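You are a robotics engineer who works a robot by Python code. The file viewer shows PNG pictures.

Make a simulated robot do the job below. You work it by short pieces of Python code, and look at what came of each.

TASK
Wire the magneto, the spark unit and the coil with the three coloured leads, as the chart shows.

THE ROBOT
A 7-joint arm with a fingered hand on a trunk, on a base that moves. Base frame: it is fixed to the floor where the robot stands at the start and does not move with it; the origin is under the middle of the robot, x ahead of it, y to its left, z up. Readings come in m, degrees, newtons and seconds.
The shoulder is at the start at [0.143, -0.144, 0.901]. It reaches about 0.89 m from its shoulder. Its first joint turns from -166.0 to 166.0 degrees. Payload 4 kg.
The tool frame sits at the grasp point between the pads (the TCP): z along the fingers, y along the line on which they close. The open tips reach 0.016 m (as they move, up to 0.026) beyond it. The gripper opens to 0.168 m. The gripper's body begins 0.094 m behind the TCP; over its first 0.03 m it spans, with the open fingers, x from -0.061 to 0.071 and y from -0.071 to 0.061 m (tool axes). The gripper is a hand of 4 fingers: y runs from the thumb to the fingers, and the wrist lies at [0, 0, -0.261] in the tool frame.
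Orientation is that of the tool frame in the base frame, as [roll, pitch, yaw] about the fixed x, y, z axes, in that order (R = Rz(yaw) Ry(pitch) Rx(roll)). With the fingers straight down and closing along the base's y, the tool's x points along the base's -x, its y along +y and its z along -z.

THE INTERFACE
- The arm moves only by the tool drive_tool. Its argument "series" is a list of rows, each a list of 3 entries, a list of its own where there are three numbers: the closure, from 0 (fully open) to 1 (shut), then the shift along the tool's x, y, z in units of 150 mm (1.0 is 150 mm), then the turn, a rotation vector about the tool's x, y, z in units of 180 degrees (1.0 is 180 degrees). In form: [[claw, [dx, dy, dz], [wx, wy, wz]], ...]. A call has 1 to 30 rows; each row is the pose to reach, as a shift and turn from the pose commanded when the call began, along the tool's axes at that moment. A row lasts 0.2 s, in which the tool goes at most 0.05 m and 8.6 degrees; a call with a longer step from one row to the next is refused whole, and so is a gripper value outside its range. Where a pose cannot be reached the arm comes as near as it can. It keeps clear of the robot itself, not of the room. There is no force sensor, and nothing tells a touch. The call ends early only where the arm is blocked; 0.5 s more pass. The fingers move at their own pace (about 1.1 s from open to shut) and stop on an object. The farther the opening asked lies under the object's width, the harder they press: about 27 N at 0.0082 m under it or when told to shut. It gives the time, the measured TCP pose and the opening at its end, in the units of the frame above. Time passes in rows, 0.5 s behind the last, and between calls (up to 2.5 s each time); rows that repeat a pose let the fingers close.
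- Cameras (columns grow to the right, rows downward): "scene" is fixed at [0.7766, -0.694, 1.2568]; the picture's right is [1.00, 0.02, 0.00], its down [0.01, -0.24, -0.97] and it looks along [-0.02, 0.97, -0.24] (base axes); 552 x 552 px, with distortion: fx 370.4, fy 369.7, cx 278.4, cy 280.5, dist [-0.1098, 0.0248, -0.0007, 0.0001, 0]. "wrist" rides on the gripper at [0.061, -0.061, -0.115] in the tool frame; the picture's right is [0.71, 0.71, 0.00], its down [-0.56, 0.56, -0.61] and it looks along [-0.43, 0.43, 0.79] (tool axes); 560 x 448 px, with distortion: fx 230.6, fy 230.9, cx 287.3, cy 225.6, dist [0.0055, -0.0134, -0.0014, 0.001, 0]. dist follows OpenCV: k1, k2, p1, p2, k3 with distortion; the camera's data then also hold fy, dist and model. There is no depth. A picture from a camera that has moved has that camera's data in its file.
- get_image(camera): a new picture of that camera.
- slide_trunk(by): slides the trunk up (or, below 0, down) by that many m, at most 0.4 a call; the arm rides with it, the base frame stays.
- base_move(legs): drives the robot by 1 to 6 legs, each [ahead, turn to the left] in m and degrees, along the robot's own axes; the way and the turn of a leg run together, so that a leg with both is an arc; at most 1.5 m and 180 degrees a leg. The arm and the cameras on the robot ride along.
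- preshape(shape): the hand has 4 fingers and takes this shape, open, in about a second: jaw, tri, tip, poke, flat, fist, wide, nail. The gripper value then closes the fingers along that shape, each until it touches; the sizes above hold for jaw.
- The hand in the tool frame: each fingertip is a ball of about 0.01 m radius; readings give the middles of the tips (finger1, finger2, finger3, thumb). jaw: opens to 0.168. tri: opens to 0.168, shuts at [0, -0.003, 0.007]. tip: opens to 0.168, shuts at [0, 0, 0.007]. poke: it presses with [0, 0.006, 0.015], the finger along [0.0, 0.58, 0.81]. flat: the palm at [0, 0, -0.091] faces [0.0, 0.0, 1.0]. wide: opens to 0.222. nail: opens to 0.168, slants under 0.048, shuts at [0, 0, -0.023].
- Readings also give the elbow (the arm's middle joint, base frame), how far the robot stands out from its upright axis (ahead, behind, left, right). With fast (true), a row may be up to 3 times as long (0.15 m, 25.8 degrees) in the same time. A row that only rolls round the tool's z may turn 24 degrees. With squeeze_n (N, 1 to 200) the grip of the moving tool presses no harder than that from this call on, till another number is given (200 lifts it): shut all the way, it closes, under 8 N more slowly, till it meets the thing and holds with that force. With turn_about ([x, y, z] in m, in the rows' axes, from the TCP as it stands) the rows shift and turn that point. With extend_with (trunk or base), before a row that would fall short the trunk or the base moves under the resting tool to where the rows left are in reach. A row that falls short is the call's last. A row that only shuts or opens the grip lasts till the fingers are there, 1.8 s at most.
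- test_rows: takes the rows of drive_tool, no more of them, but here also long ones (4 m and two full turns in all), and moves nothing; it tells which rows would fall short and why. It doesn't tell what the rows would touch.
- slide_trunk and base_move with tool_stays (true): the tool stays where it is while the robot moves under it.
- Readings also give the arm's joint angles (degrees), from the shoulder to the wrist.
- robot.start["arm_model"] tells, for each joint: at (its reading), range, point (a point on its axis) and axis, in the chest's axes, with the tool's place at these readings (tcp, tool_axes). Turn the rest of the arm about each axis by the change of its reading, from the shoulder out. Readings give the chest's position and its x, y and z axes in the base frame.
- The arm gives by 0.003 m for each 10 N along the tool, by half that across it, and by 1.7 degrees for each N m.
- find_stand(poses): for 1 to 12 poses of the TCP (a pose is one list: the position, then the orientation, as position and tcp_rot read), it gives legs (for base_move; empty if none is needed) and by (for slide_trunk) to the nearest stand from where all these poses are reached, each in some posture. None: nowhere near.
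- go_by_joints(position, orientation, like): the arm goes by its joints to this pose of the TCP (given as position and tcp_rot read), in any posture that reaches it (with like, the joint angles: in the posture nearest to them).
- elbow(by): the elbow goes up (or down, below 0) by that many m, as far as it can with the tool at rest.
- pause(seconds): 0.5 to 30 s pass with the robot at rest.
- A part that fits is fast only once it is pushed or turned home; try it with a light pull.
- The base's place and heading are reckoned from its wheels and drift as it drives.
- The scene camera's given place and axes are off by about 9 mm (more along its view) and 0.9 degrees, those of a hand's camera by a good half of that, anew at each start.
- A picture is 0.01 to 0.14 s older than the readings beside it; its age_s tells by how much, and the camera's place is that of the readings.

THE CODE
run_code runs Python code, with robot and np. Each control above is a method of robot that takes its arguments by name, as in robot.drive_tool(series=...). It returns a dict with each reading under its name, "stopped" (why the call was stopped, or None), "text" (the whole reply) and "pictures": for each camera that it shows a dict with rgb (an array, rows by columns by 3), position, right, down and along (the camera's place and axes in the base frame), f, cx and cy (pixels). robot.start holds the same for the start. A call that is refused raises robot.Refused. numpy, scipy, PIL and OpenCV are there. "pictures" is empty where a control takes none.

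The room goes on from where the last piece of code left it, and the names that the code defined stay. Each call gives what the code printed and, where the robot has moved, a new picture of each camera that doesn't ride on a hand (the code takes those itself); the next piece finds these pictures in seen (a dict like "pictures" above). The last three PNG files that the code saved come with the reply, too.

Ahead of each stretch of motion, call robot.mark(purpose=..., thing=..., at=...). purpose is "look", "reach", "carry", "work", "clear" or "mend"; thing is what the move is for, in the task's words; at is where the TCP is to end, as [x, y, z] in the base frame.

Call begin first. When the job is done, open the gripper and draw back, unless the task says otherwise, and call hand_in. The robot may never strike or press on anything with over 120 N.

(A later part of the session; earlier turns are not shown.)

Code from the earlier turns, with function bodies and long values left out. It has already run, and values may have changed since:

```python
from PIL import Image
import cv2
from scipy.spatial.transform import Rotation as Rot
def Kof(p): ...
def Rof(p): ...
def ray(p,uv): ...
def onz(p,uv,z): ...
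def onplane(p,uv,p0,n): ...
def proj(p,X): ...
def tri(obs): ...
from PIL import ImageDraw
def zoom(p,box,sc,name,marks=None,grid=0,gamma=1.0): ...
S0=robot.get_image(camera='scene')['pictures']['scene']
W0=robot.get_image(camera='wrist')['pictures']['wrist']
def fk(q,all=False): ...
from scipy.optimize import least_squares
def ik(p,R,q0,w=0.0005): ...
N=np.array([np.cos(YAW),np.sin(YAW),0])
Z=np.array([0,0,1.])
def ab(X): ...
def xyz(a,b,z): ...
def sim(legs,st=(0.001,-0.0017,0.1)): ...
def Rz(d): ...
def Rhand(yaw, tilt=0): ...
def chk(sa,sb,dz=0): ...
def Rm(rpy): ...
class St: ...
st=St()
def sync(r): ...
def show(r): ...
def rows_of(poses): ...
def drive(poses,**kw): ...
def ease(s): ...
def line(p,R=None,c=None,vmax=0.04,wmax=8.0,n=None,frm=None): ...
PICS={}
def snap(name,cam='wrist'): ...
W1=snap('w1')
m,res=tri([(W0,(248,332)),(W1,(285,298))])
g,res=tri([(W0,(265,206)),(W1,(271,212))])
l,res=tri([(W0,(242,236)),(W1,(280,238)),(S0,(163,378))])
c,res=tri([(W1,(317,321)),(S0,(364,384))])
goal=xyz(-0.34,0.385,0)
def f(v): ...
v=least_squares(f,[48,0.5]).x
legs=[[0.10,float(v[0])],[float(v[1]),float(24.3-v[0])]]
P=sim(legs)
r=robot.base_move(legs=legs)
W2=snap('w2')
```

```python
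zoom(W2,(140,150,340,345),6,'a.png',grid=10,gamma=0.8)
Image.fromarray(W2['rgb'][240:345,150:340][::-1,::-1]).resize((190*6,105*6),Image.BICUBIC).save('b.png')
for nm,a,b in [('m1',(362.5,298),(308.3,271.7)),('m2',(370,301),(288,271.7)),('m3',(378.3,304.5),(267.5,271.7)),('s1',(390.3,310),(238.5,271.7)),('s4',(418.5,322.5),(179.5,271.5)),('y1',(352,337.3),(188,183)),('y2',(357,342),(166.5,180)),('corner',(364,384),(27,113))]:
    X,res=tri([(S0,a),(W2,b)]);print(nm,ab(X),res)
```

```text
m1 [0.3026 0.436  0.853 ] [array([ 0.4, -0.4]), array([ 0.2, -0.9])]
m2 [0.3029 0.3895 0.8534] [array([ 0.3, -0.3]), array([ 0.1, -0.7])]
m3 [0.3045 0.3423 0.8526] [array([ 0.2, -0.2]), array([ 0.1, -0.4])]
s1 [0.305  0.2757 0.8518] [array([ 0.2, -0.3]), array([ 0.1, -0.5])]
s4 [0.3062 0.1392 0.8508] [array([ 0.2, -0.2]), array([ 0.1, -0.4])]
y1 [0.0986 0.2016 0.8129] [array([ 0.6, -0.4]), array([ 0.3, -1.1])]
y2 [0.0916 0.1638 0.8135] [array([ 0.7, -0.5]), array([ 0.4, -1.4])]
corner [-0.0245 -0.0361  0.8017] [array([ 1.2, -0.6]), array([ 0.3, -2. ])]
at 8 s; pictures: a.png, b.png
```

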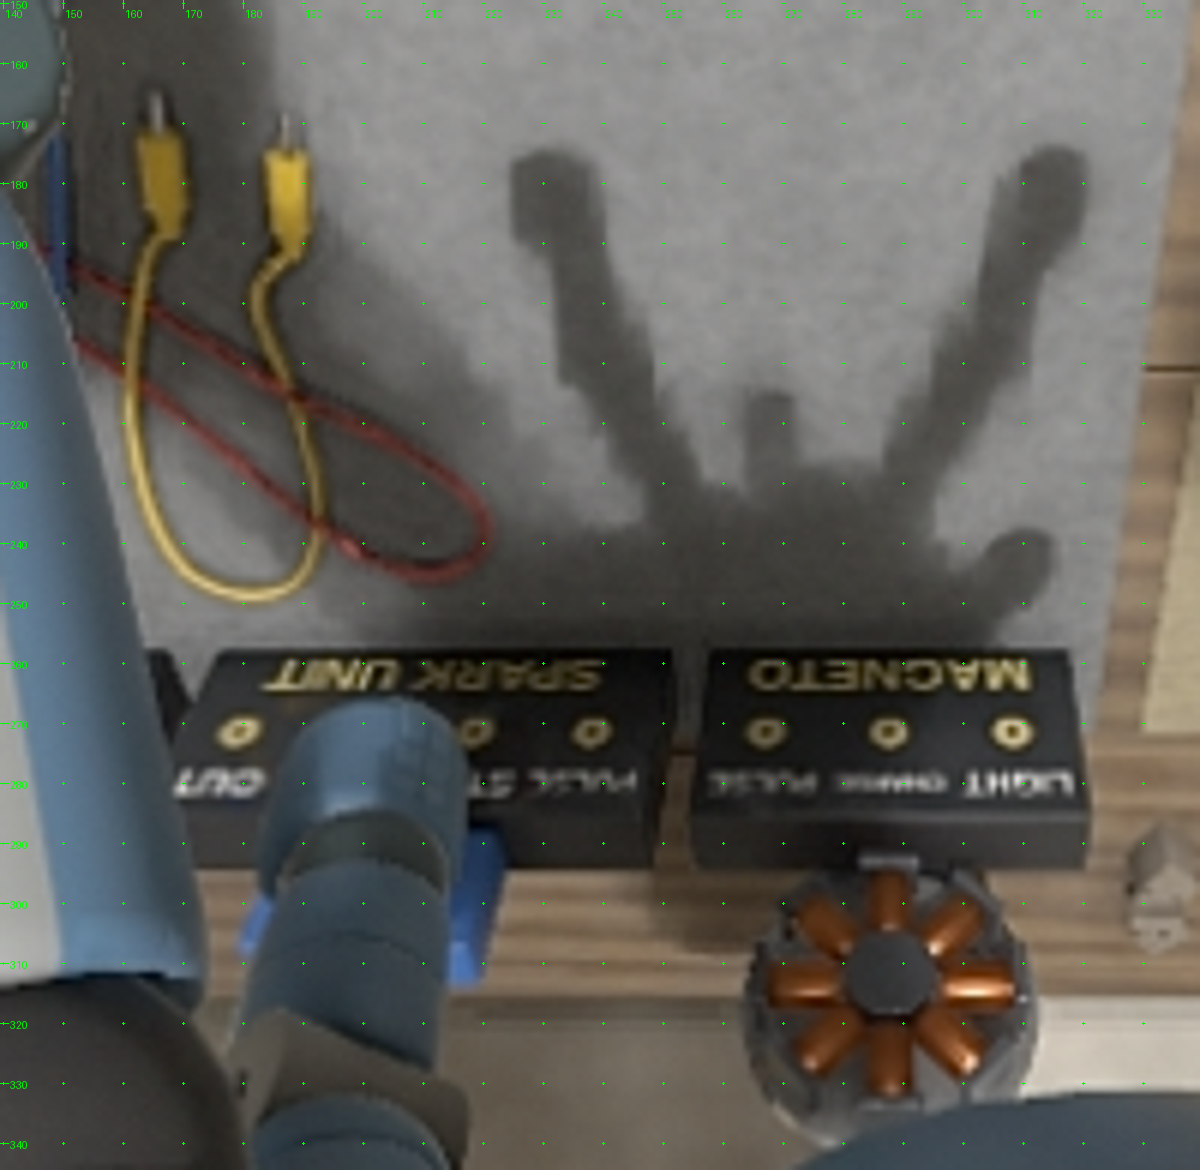

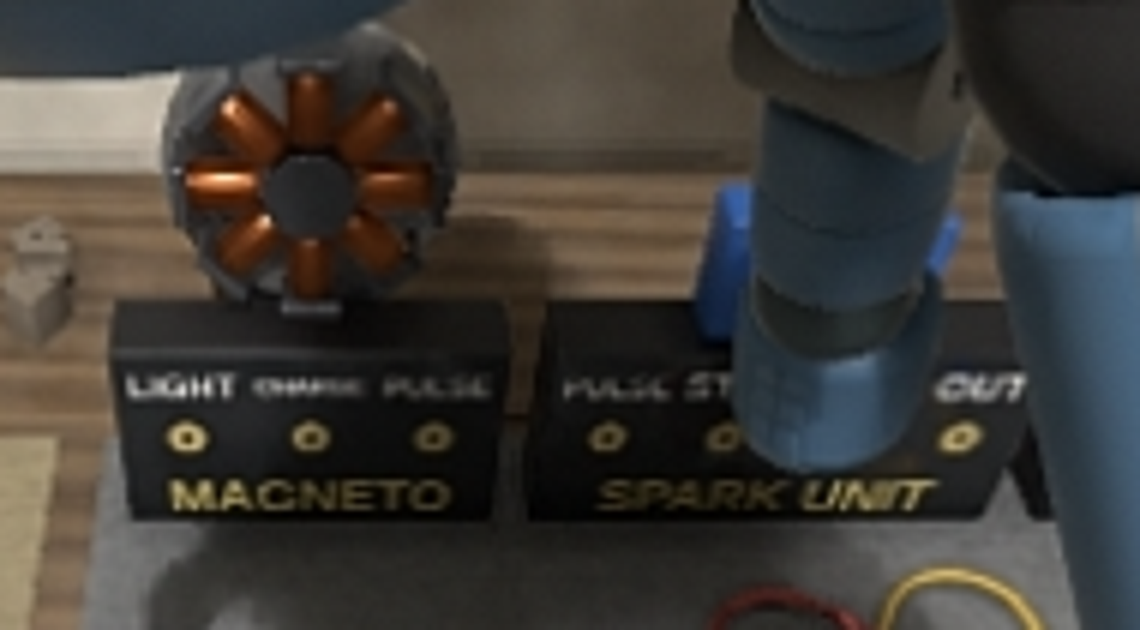

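```python
ZT=0.805
for nm,uv in dict(y1=(352,337.3),y2=(357,342),b1=(401.5,345),b2=(405,350.5),r1=(360.5,357.5),r2=(374,360.5)).items(): print(nm,ab(onz(S0,uv,ZT+.008)))
robot.mark(purpose='reach',thing='red lead',at=xyz(0.05,0.07,0.82).tolist())
r=drive(line(xyz(0.06,0.20,0.97),Rhand(24.4-15)))
W3=snap('w3');zoom(W3,(0,0,560,448),2.2,'a.png',grid=40,gamma=0.8)
zoom(W3,(150,60,410,340),4.5,'b.png',grid=20,gamma=0.8)
```

```text
y1 [0.0952 0.1997 0.813 ]
y2 [0.0882 0.1627 0.813 ]
b1 [0.1959 0.0887 0.813 ]
b2 [0.1785 0.0538 0.813 ]
r1 [0.0352 0.0695 0.813 ]
r2 [0.0576 0.039  0.813 ]
t 10.0 stopped None pos [0.9487 0.3618 0.9698] ab [0.0601 0.2009 0.9698] rot [179.9, -0.3, 144.3] w 0.1678
  q [83.0, -78.3, -1.5, 101.4, -2.0, 80.2, -32.7] tips [[0.0937, 0.0001, 0.0076], [-0.0001, 0.0929, 0.0071], [-0.093, 0.0006, 0.0071], [0.0001, -0.0926, 0.0077]]
  err mm [-0.3  0.9 -0.2] deg [ 0.26  0.19 -0.1 ]
at 10 s; pictures: scene, a.png, b.png
```

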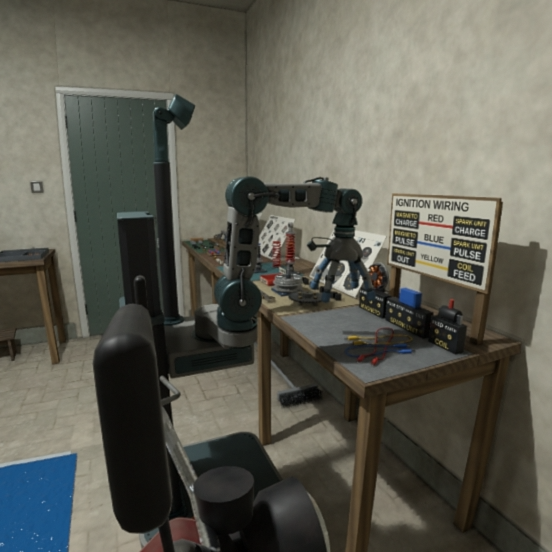

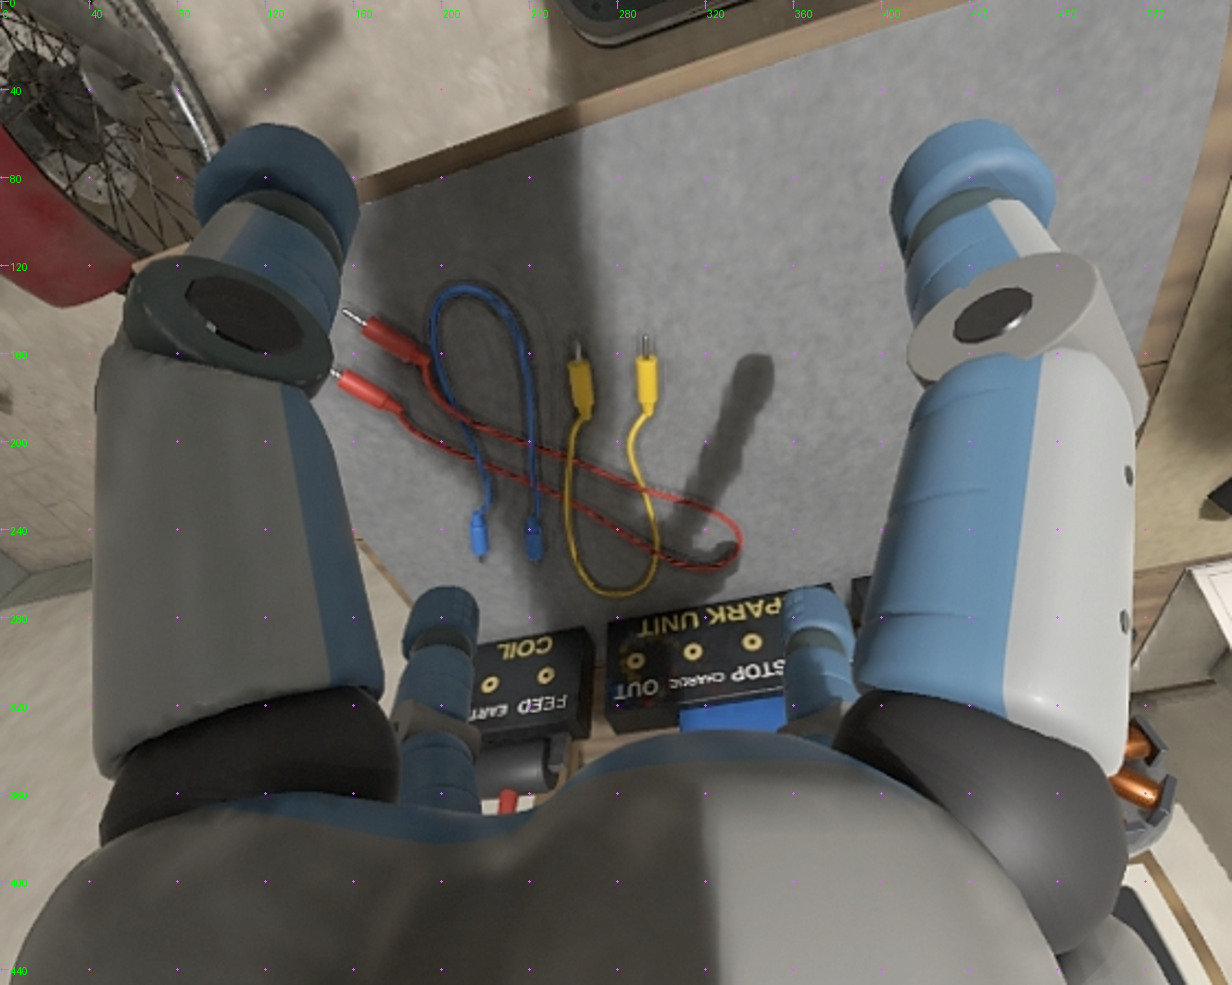

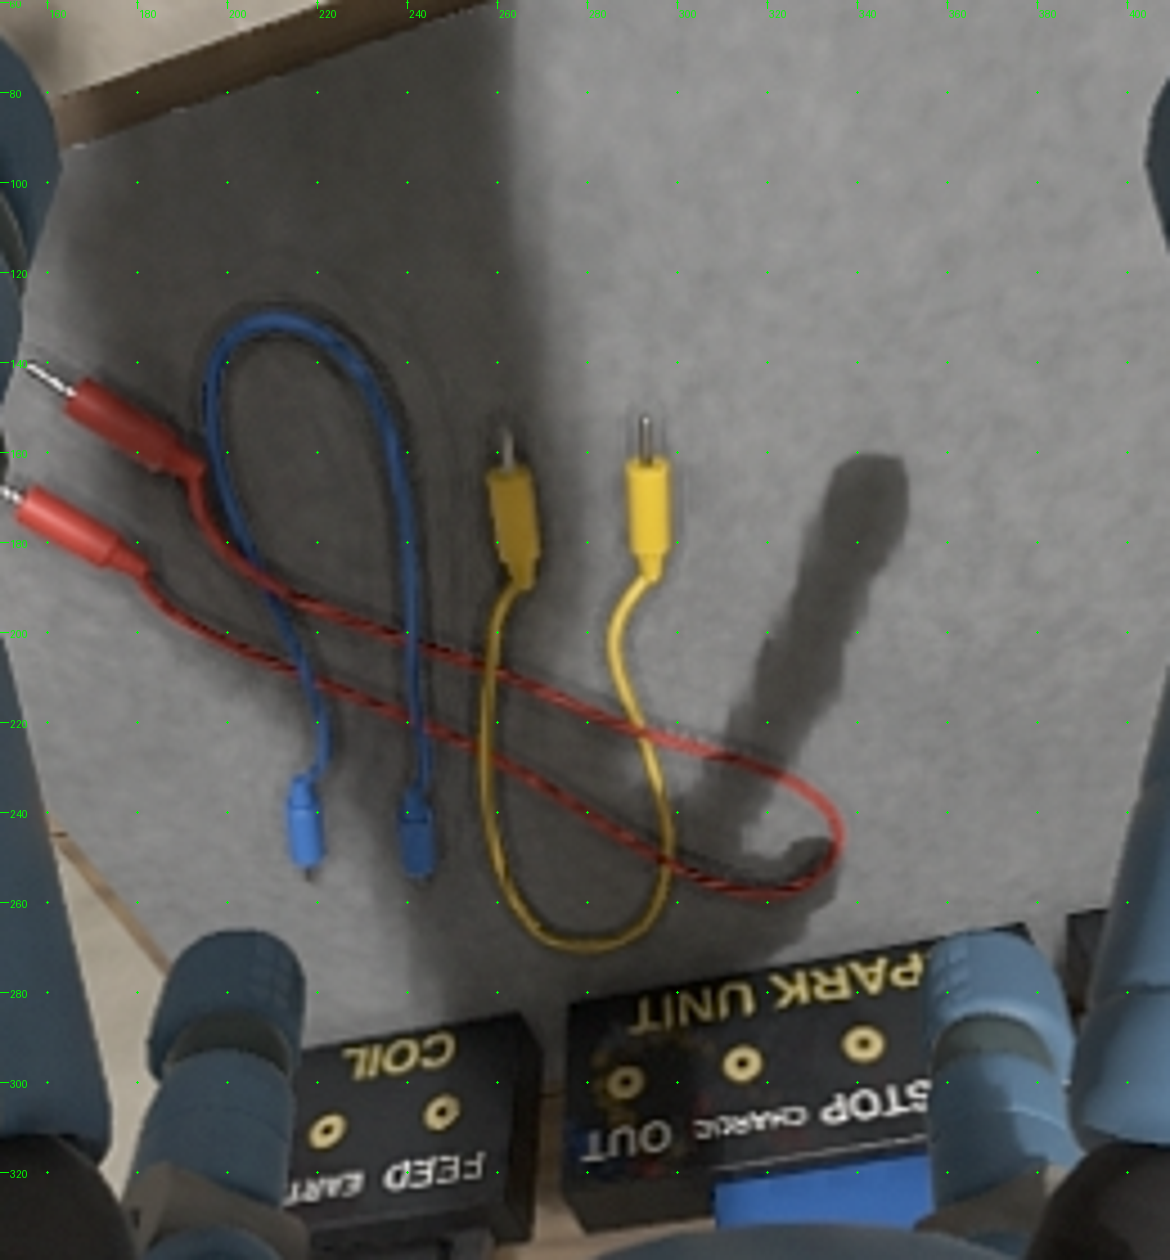

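```python
def ring(p,uv,rad=5.5):
    a=p['rgb'].astype(float);Y=(a[...,0]+a[...,1])/2
    u,v=uv
    yy,xx=np.mgrid[:a.shape[0],:a.shape[1]]
    for it in range(4):
        m=np.hypot(xx-u,yy-v)<rad
        bg=np.percentile(Y[m],15);w=np.clip((Y-bg)/(np.percentile(Y[m],92)-bg)-0.15,0,0.6)*m
        u,v=(w*xx).sum()/w.sum(),(w*yy).sum()/w.sum()
    return np.array([u,v])
OBS={}
def add(nm,pic,uv,rad=None):
    uv=ring(PICS[pic],uv,rad) if rad else np.array(uv,float)
    OBS.setdefault(nm,{})[pic]=uv;return uv
for nm,uv in dict(m1=(308.3,271.5),m2=(287.6,271.5),m3=(267,271.5),s1=(238,271.5),s4=(179,271.3)).items(): print(nm,add(nm,'w2',uv,4.5))
for nm,uv in dict(s2=(341.5,291.3),s3=(314.3,295.7),s4=(288.5,300),c1=(247.5,306.5),c2=(222,310.5)).items(): print(nm,add(nm,'w3',uv,6))
zoom(W3,(145,130,310,265),7.5,'a.png',grid=10,gamma=0.7)
for nm,a,b in [('s4',OBS['s4']['w2'],OBS['s4']['w3']),('y1tip',(187,168.5),(293,151.7)),('y1front',(187.3,174.5),(293.2,161.5)),('y2front',(166,171.5),(262.5,163.8)),('y1end',(188,192),(294,187.5))]:
    X,res=tri([(W2,a),(W3,b)]);print(nm,ab(X),res)
```

```text
m1 [308.258  271.6108]
m2 [287.805  271.7621]
m3 [267.2145 271.6412]
s1 [238.1723 271.6902]
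s4 [179.4118 271.5564]
s2 [341.4793 291.6164]
s3 [314.5618 295.9943]
s4 [288.2012 300.3366]
c1 [247.5018 306.8762]
c2 [222.2233 310.9775]
s4 [0.3097 0.137  0.8501] [array([-0.2,  0.3]), array([ 0.1, -0.5])]
y1tip [0.0746 0.2051 0.81  ] [array([0.3, 0.7]), array([-0.5, -1. ])]
y1front [0.0865 0.2024 0.8099] [array([0.2, 0.8]), array([-0.4, -1.1])]
y2front [0.0802 0.1646 0.8094] [array([0.2, 0.4]), array([-0.3, -0.6])]
y1end [0.1212 0.195  0.8125] [array([0.1, 0.4]), array([-0.2, -0.5])]
at 10 s; pictures: a.png
```

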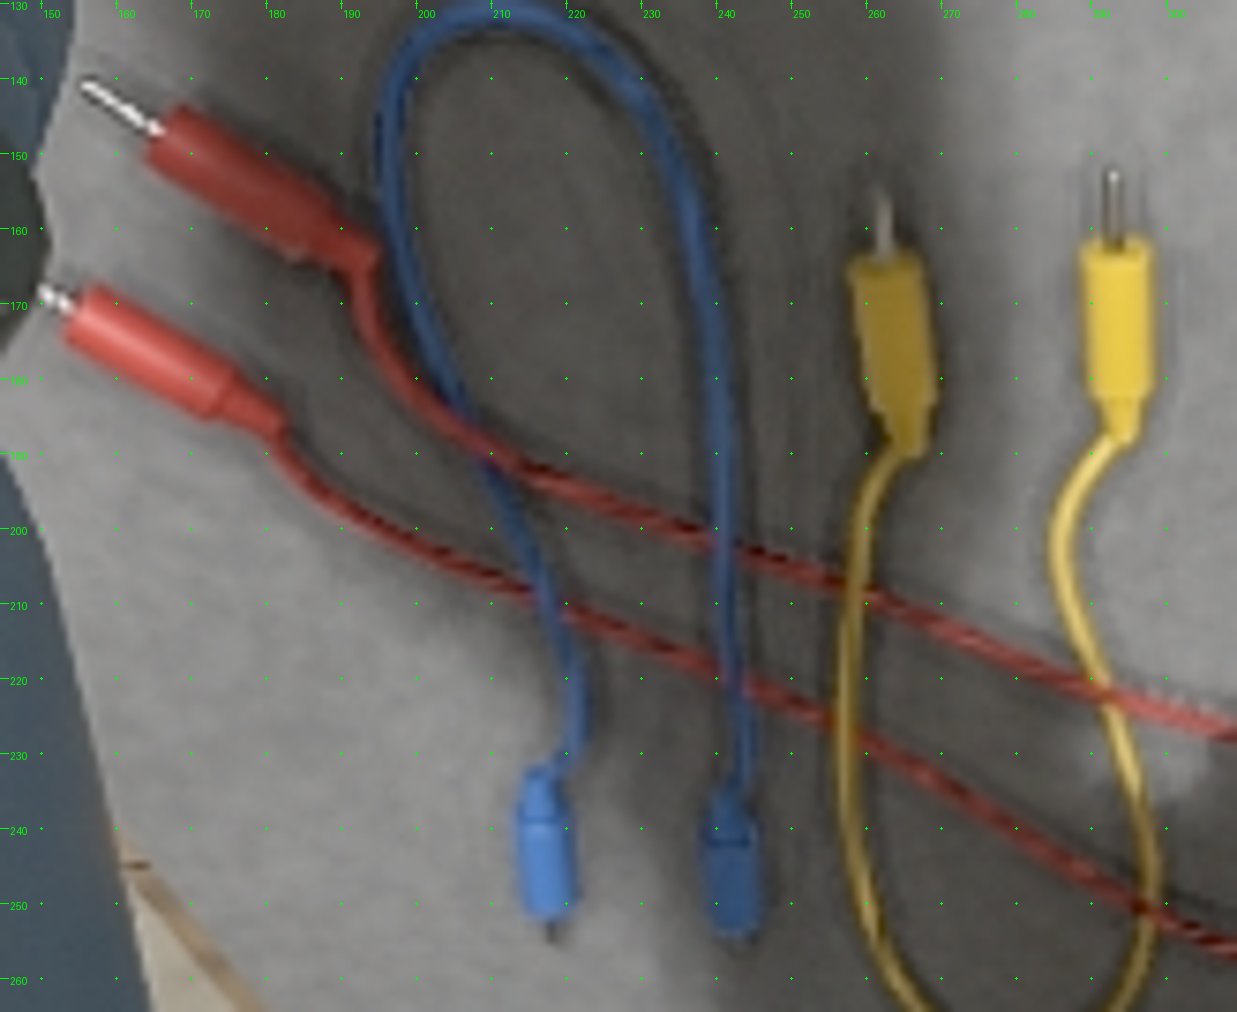

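```python
zp=0.810
for nm,pts in dict(r1=[(155.5,140.8),(166.2,147.3),(186,160),(194,165)],r2=[(145,165),(155,171.2),(174.3,182.5),(181.5,187)],y1=[(293,152),(293.3,161.8),(293.8,182.5),(294,188.8)],y2=[(262,155),(262.7,164),(265,183),(265.6,190)],b2=[(218,255),(217.7,251),(216.5,238),(216,233)],b1=[(242.5,256),(242.3,253),(241.7,241),(241.3,236)]).items():
    X=np.array([ab(onz(W3,u,zp)) for u in pts]);d=X[0]-X[3]
    print(nm,X[1,:2],X[2,:2],'len',np.round(np.linalg.norm(np.diff(X,axis=0),axis=1)*1000,1),'yaw',np.degrees(np.arctan2(d[1],d[0])).round(1))
print('dia',np.linalg.norm(onz(W3,(288.8,166),zp)-onz(W3,(298.2,166),zp)),np.linalg.norm(onz(W3,(291.2,186),zp)-onz(W3,(296.7,186),zp)),np.linalg.norm(onz(W3,(284.3,202),zp)-onz(W3,(287.6,202),zp)))
def clen(p,pts,z=0.806):
    X=np.array([onz(p,u,z) for u in pts]);return np.linalg.norm(np.diff(X,axis=0),axis=1).sum()
print('red',clen(W3,[(192,165),(194,175),(200,183),(212,191),(240,202),(260,209),(291,222),(320,230),(332,237),(336,246),(331,254),(320,258),(308,256),(297,250),(257,226),(240,219),(215,209),(195,200),(186,194),(181,187)]))
print('yel',clen(W3,[(294,188),(287,196),(286,205),(292,222),(297,238),(298,250),(294,263),(286,269),(276,270),(267,265),(260,252),(257,230),(258,210),(260,197),(265,189)]))
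print('blue',clen(W3,[(216,233),(221,229),(220,217),(215,203),(205,182),(198,162),(196,145),(200,135),(211,130),(222,134),(232,145),(238,165),(241,200),(243,234)]))
# depth of the stator and blue box behind the face
fp=xyz(0.308,0,0)
for nm,a,b in [('hub',(374.3,275.8),(288,311.5)),('blue top left front',(399.3,289.5),(219,309))]:
    X,res=tri([(S0,a),(W2,b)]);print(nm,ab(X),res)
print('unit top',ab(onplane(W2,(288,284.5),fp,N)),'bottom',ab(onplane(W2,(288,257.7),fp,N)),'back top',ab(onz(W2,(270,294),0.884)), 'stator top',ab(onplane(W2,(288,334),fp+0.005*N,N)),'blue base',ab(onz(W3,(315,322),0.884)))
Sx=snap('s3','scene');zoom(Sx,(295,180,405,320),8,'b.png',grid=10,gamma=0.7)
```

```text
r1 [0.0313 0.0605] [0.0515 0.0752] len [12.7 25.  10.5] yaw -143.3
r2 [0.0544 0.0294] [0.0749 0.0444] len [12.7 25.5 10.1] yaw -144.8
y1 [0.0884 0.2026] [0.1161 0.1964] len [12.3 28.4  9.4] yaw 167.4
y2 [0.0811 0.165 ] [0.1068 0.1595] len [11.5 26.3 10.4] yaw 166.9
b2 [0.2042 0.0449] [0.1778 0.0555] len [ 9.3 28.5 10.3] yaw -21.9
b1 [0.2192 0.0823] [0.1941 0.0913] len [ 7.  26.7 10.4] yaw -19.4
dia 0.011826692699902695 0.00733253212986347 0.004618799050149631
red 0.5473347456362281
yel 0.36914664042370116
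blue 0.34052083988459453
hub [0.3135 0.3887 0.9486] [array([ 0., -0.]), array([ 0., -0.])]
blue top left front [0.3163 0.249  0.9352] [array([ 0.8, -1.3]), array([ 0.6, -2.7])]
unit top [0.308  0.389  0.8871] bottom [0.308  0.3894 0.8065] back top [0.3468 0.3477 0.884 ] stator top [0.313  0.3885 0.9943] blue base [0.3325 0.1759 0.884 ]
at 10 s; pictures: b.png
```

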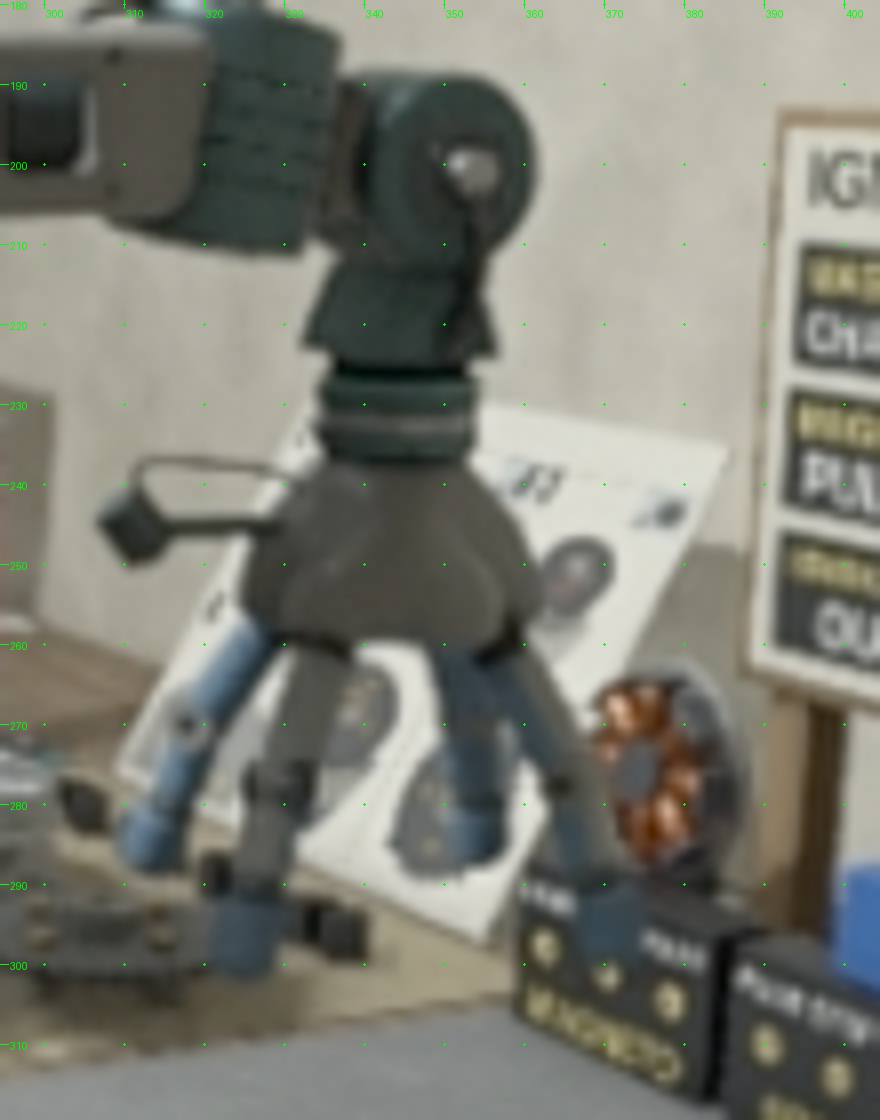

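```python
def udir(yaw,pitch=0):
    y=np.radians(24.4+yaw);p=np.radians(pitch);return np.array([np.cos(y)*np.cos(p),np.sin(y)*np.cos(p),np.sin(p)])
LB,RB,LBT,RBT,LP,RP=0.026,0.006,0.010,0.0036,0.0125,0.002
def circ(c,u,r,n=32):
    v=np.cross(u,Z);v/=np.linalg.norm(v);w=np.cross(u,v);t=np.linspace(0,2*np.pi,n,endpoint=False)
    return c+r*(np.outer(np.cos(t),v)+np.outer(np.sin(t),w))
def plug_hulls(p,F,u):
    out=[]
    for s0,s1,r in ((0,-LB,RB),(-LB,-LB-LBT,RBT),(0,LP,RP)):
        q=proj(p,np.r_[circ(F+s0*u,u,r),circ(F+s1*u,u,r)]).astype(np.float32);out.append(cv2.convexHull(q)[:,0])
    return out
def zoom2(p,box,sc,name,polys=(),marks=None,grid=10,gamma=0.75):
    zoom(p,box,sc,name,marks=marks,grid=grid,gamma=gamma);im=Image.open(name);d=ImageDraw.Draw(im)
    for q in polys:
        q=(np.array(q)-box[:2]+.5)*sc;d.line([tuple(x) for x in np.r_[q,q[:1]]],fill=(255,0,255),width=1)
    im.save(name)
F=xyz(0.2185,0.0825,0.811);yaw=-19.5
R=Rhand(24.4+yaw,6);u=udir(yaw)
pg=F-0.034*u+0.004*Z-0.012*R[:,2]
robot.mark(purpose='reach',thing='blue lead, first plug',at=pg.tolist())
r=drive(line(pg-0.045*R[:,2],R,0.76))
W4=snap('w4');zoom(W4,(0,0,560,448),2.2,'a.png',grid=40,gamma=0.8)
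zoom2(W4,(230,150,350,290),8,'b.png',plug_hulls(W4,F,u))
Sx=snap('s4','scene');zoom(Sx,(350,230,470,370),8,'c.png',grid=10,gamma=0.7)
```

```text
t 12.1 stopped None pos [1.1013 0.316  0.8702] ab [0.1801 0.0962 0.8702] rot [175.8, 3.9, 139.7] w 0.0513
  q [80.8, -64.5, 24.8, 87.1, 0.5, 62.4, -42.2] tips [[0.0372, -0.0002, 0.0064], [0.0001, 0.0391, 0.0075], [-0.0381, 0.0003, 0.007], [0.0002, -0.0321, 0.0061]]
  err mm [-0.8  0.  -1.5] deg [ 0.18  0.29 -0.05]
at 12 s; pictures: scene, a.png, b.png, c.png
```

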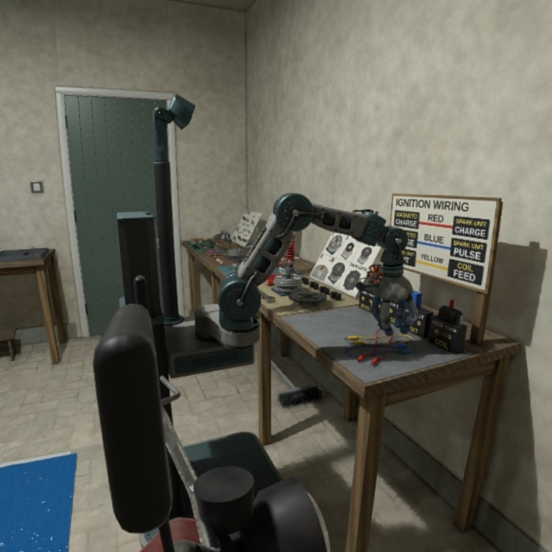

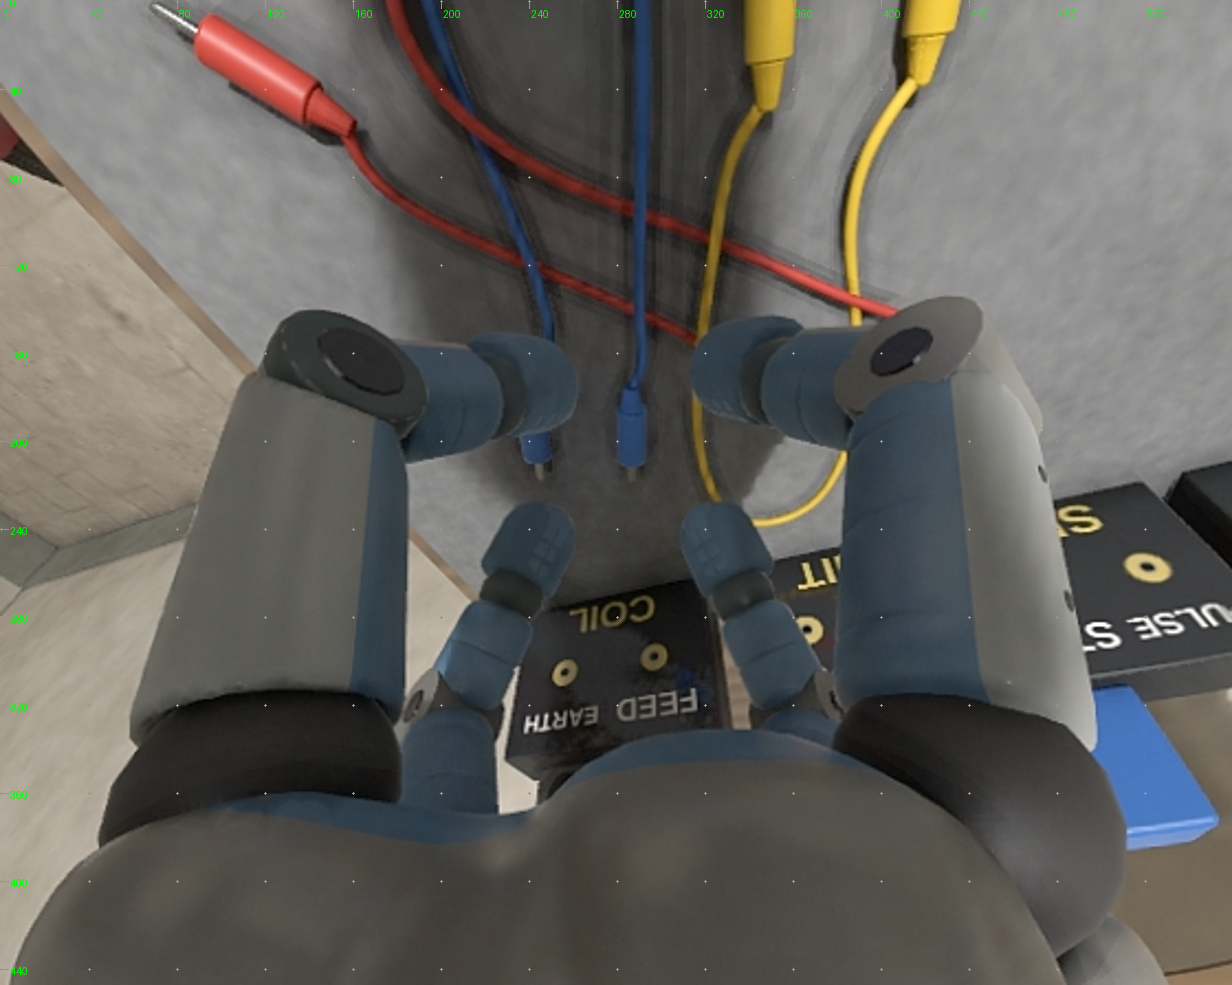

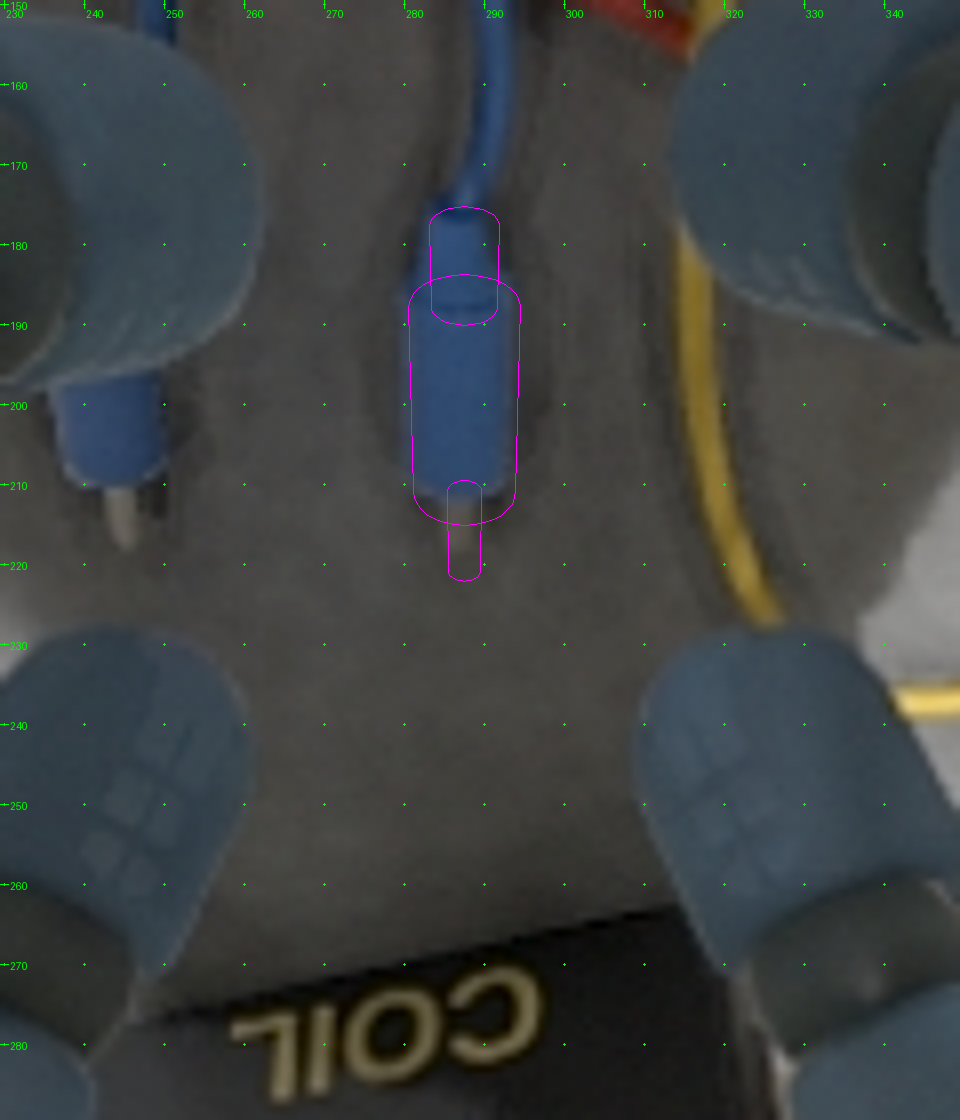

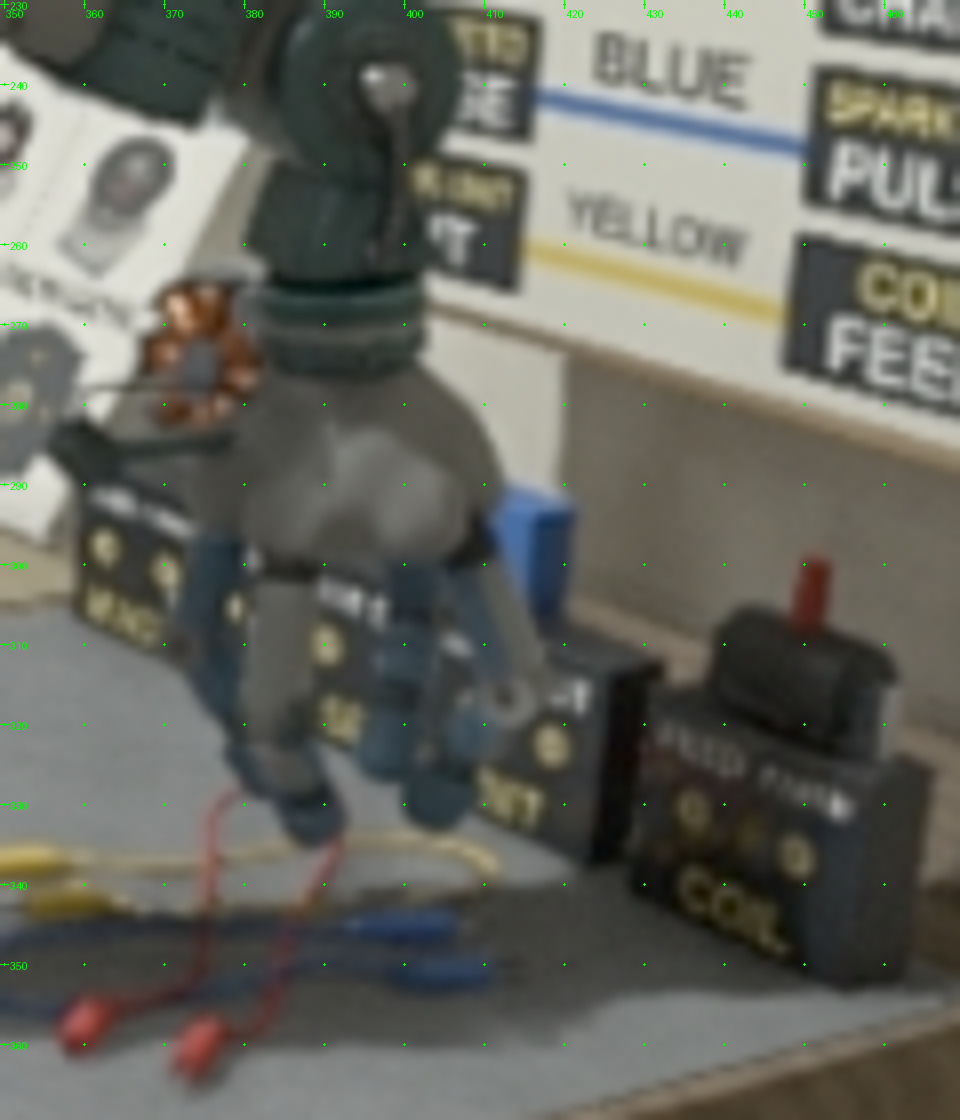

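```python
r=robot.get_image(camera='wrist');print(r['text'])
for k in ('w2','w3','w4'):
    p=PICS[k];print(k,p['Rt'].T@(p['position']-p['tcp']),p['tips'])
def tool(p,X): return p['Rt'].T@(np.array(X)-p['tcp'])
zoom(W4,(100,120,470,380),3.2,'a.png',grid=20,gamma=0.6,marks=proj(W4,W4['tcp']+W4['tips']@W4['Rt'].T))
zoom(Sx,(365,290,430,345),16,'b.png',grid=5,gamma=0.55,marks=proj(Sx,W4['tcp']+W4['tips']@W4['Rt'].T))
X,res=tri([(W4,(188,320)),(Sx,(413,316.5))]);print(tool(W4,X),res)
```

```text
taken
w2 [ 0.062  -0.0612 -0.1156] [[ 0.0937  0.0001  0.0076]
 [-0.0001  0.0929  0.0071]
 [-0.093   0.0006  0.0071]
 [ 0.0001 -0.0926  0.0077]]
w3 [ 0.0618 -0.061  -0.1153] [[ 0.0937  0.0001  0.0076]
 [-0.0001  0.0929  0.0071]
 [-0.093   0.0006  0.0071]
 [ 0.0001 -0.0926  0.0077]]
w4 [ 0.0621 -0.062  -0.1166] [[ 0.0372 -0.0002  0.0064]
 [ 0.0001  0.0391  0.0075]
 [-0.0381  0.0003  0.007 ]
 [ 0.0002 -0.0321  0.0061]]
[-0.056  -0.0192 -0.0496] [array([ 0.1, -3.5]), array([ 0.3, -0.6])]
at 12 s; pictures: a.png, b.png
```

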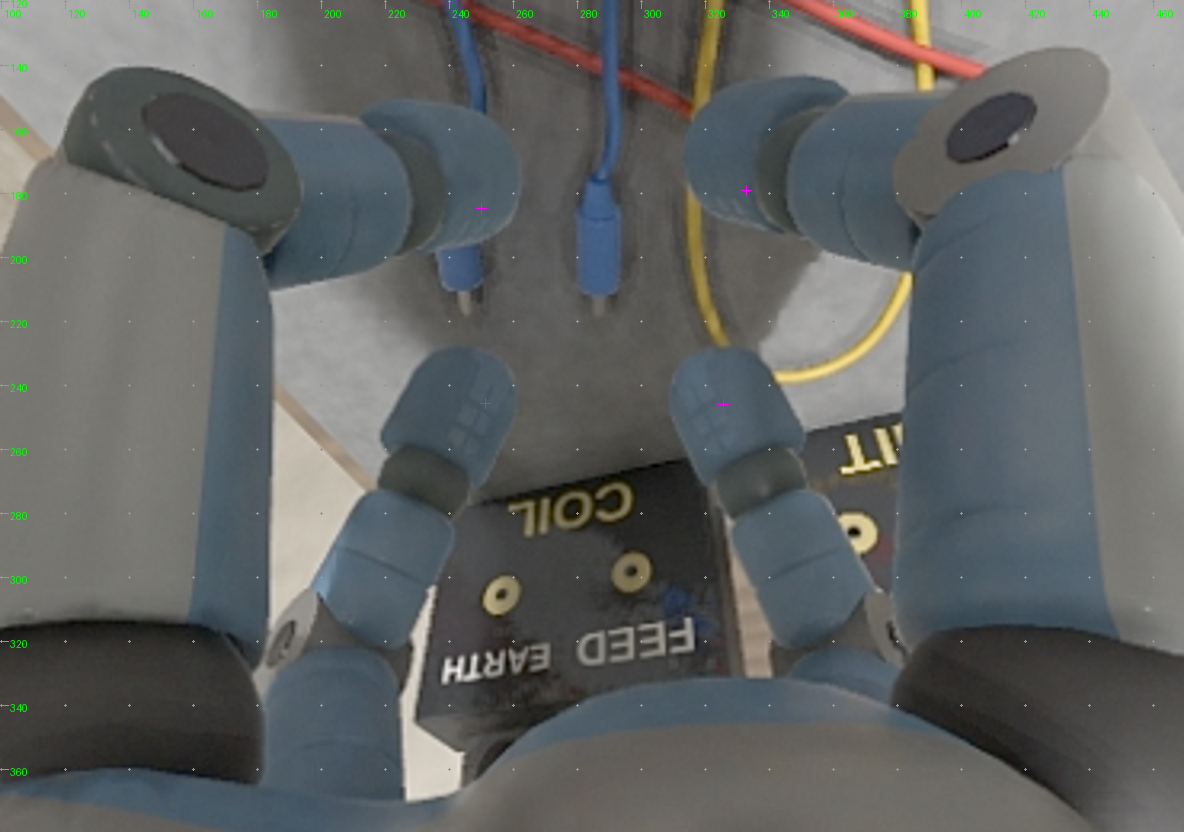

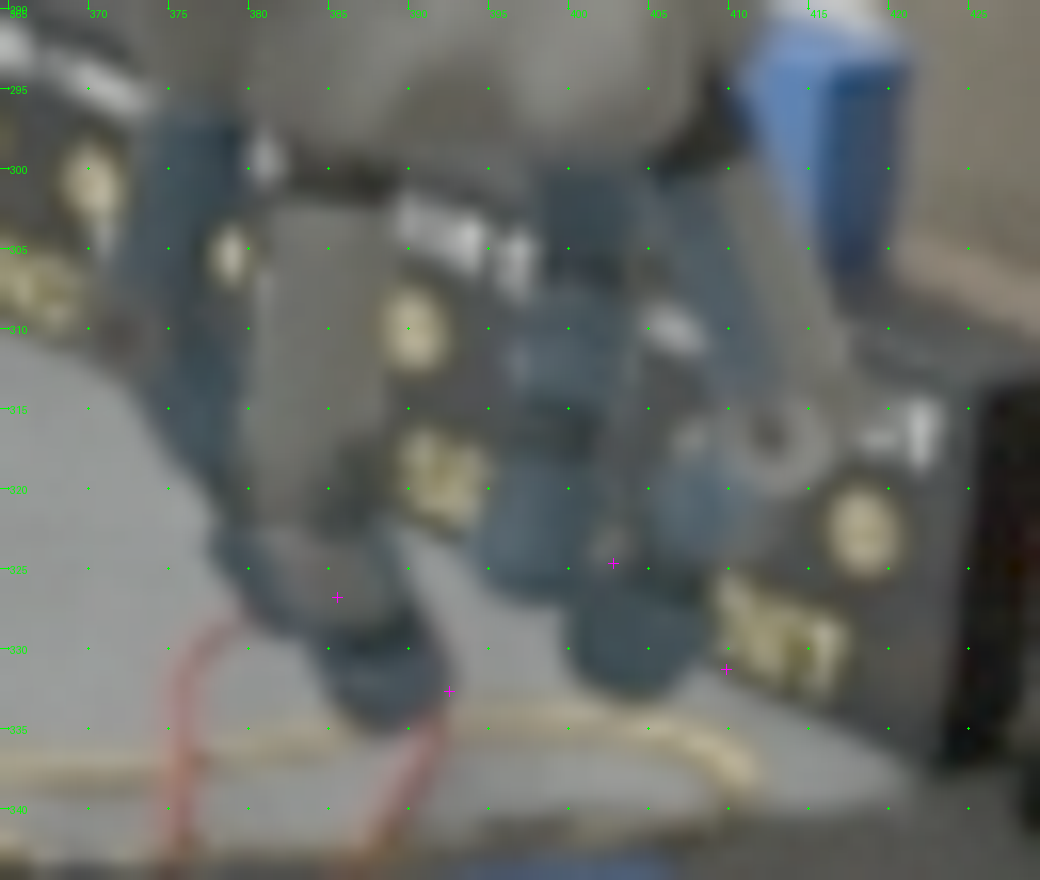

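```python
r=robot.pause(seconds=0.5);show(r);st.last=r
W4b=snap('w4b')
print(W4b['Rt'].T@(W4b['position']-W4b['tcp']),W4b['Rt'].T@Rof(W4b))
p=robot.start['pictures']['wrist'];Rs=Rm(robot.start['tcp_rot']);print(Rs.T@(p['position']-robot.start['position']),Rs.T@Rof(p))
print(W4b['position']-W4['position'],np.degrees(Rot.from_matrix(Rof(W4b)@Rof(W4).T).as_rotvec()), np.abs(W4b['rgb'].astype(int)-W4['rgb']).mean())
zoom(W4b,(200,130,380,310),6,'a.png',grid=10,gamma=0.6,marks=proj(W4b,W4b['tcp']+W4b['tips']@W4b['Rt'].T))
zoom(W4b,(50,0,450,70),3,'b.png',grid=10,gamma=0.8)
```

```text
t 12.9 stopped None pos [1.101  0.3158 0.8704] ab [0.1798 0.0961 0.8704] rot [175.9, 4.2, 139.6] w 0.0392
  q [80.9, -64.6, 24.7, 87.2, 0.6, 62.2, -42.2] tips [[0.029, -0.0002, 0.0068], [0.0, 0.0288, 0.0065], [-0.0283, 0.0005, 0.008], [0.0005, -0.0287, 0.0072]]
[ 0.0616 -0.0623 -0.1168] [[ 0.7079 -0.5584 -0.4324]
 [ 0.7063  0.5585  0.4351]
 [-0.0015 -0.6134  0.7897]]
[ 0.0611 -0.0607 -0.1146] [[ 0.7071 -0.5571 -0.4354]
 [ 0.7071  0.5582  0.4341]
 [ 0.0012 -0.6148  0.7887]]
[-0.0004 -0.0001  0.0001] [-0.0121 -0.0655 -0.0217] 6.540683460884353
at 13 s; pictures: scene, a.png, b.png
```

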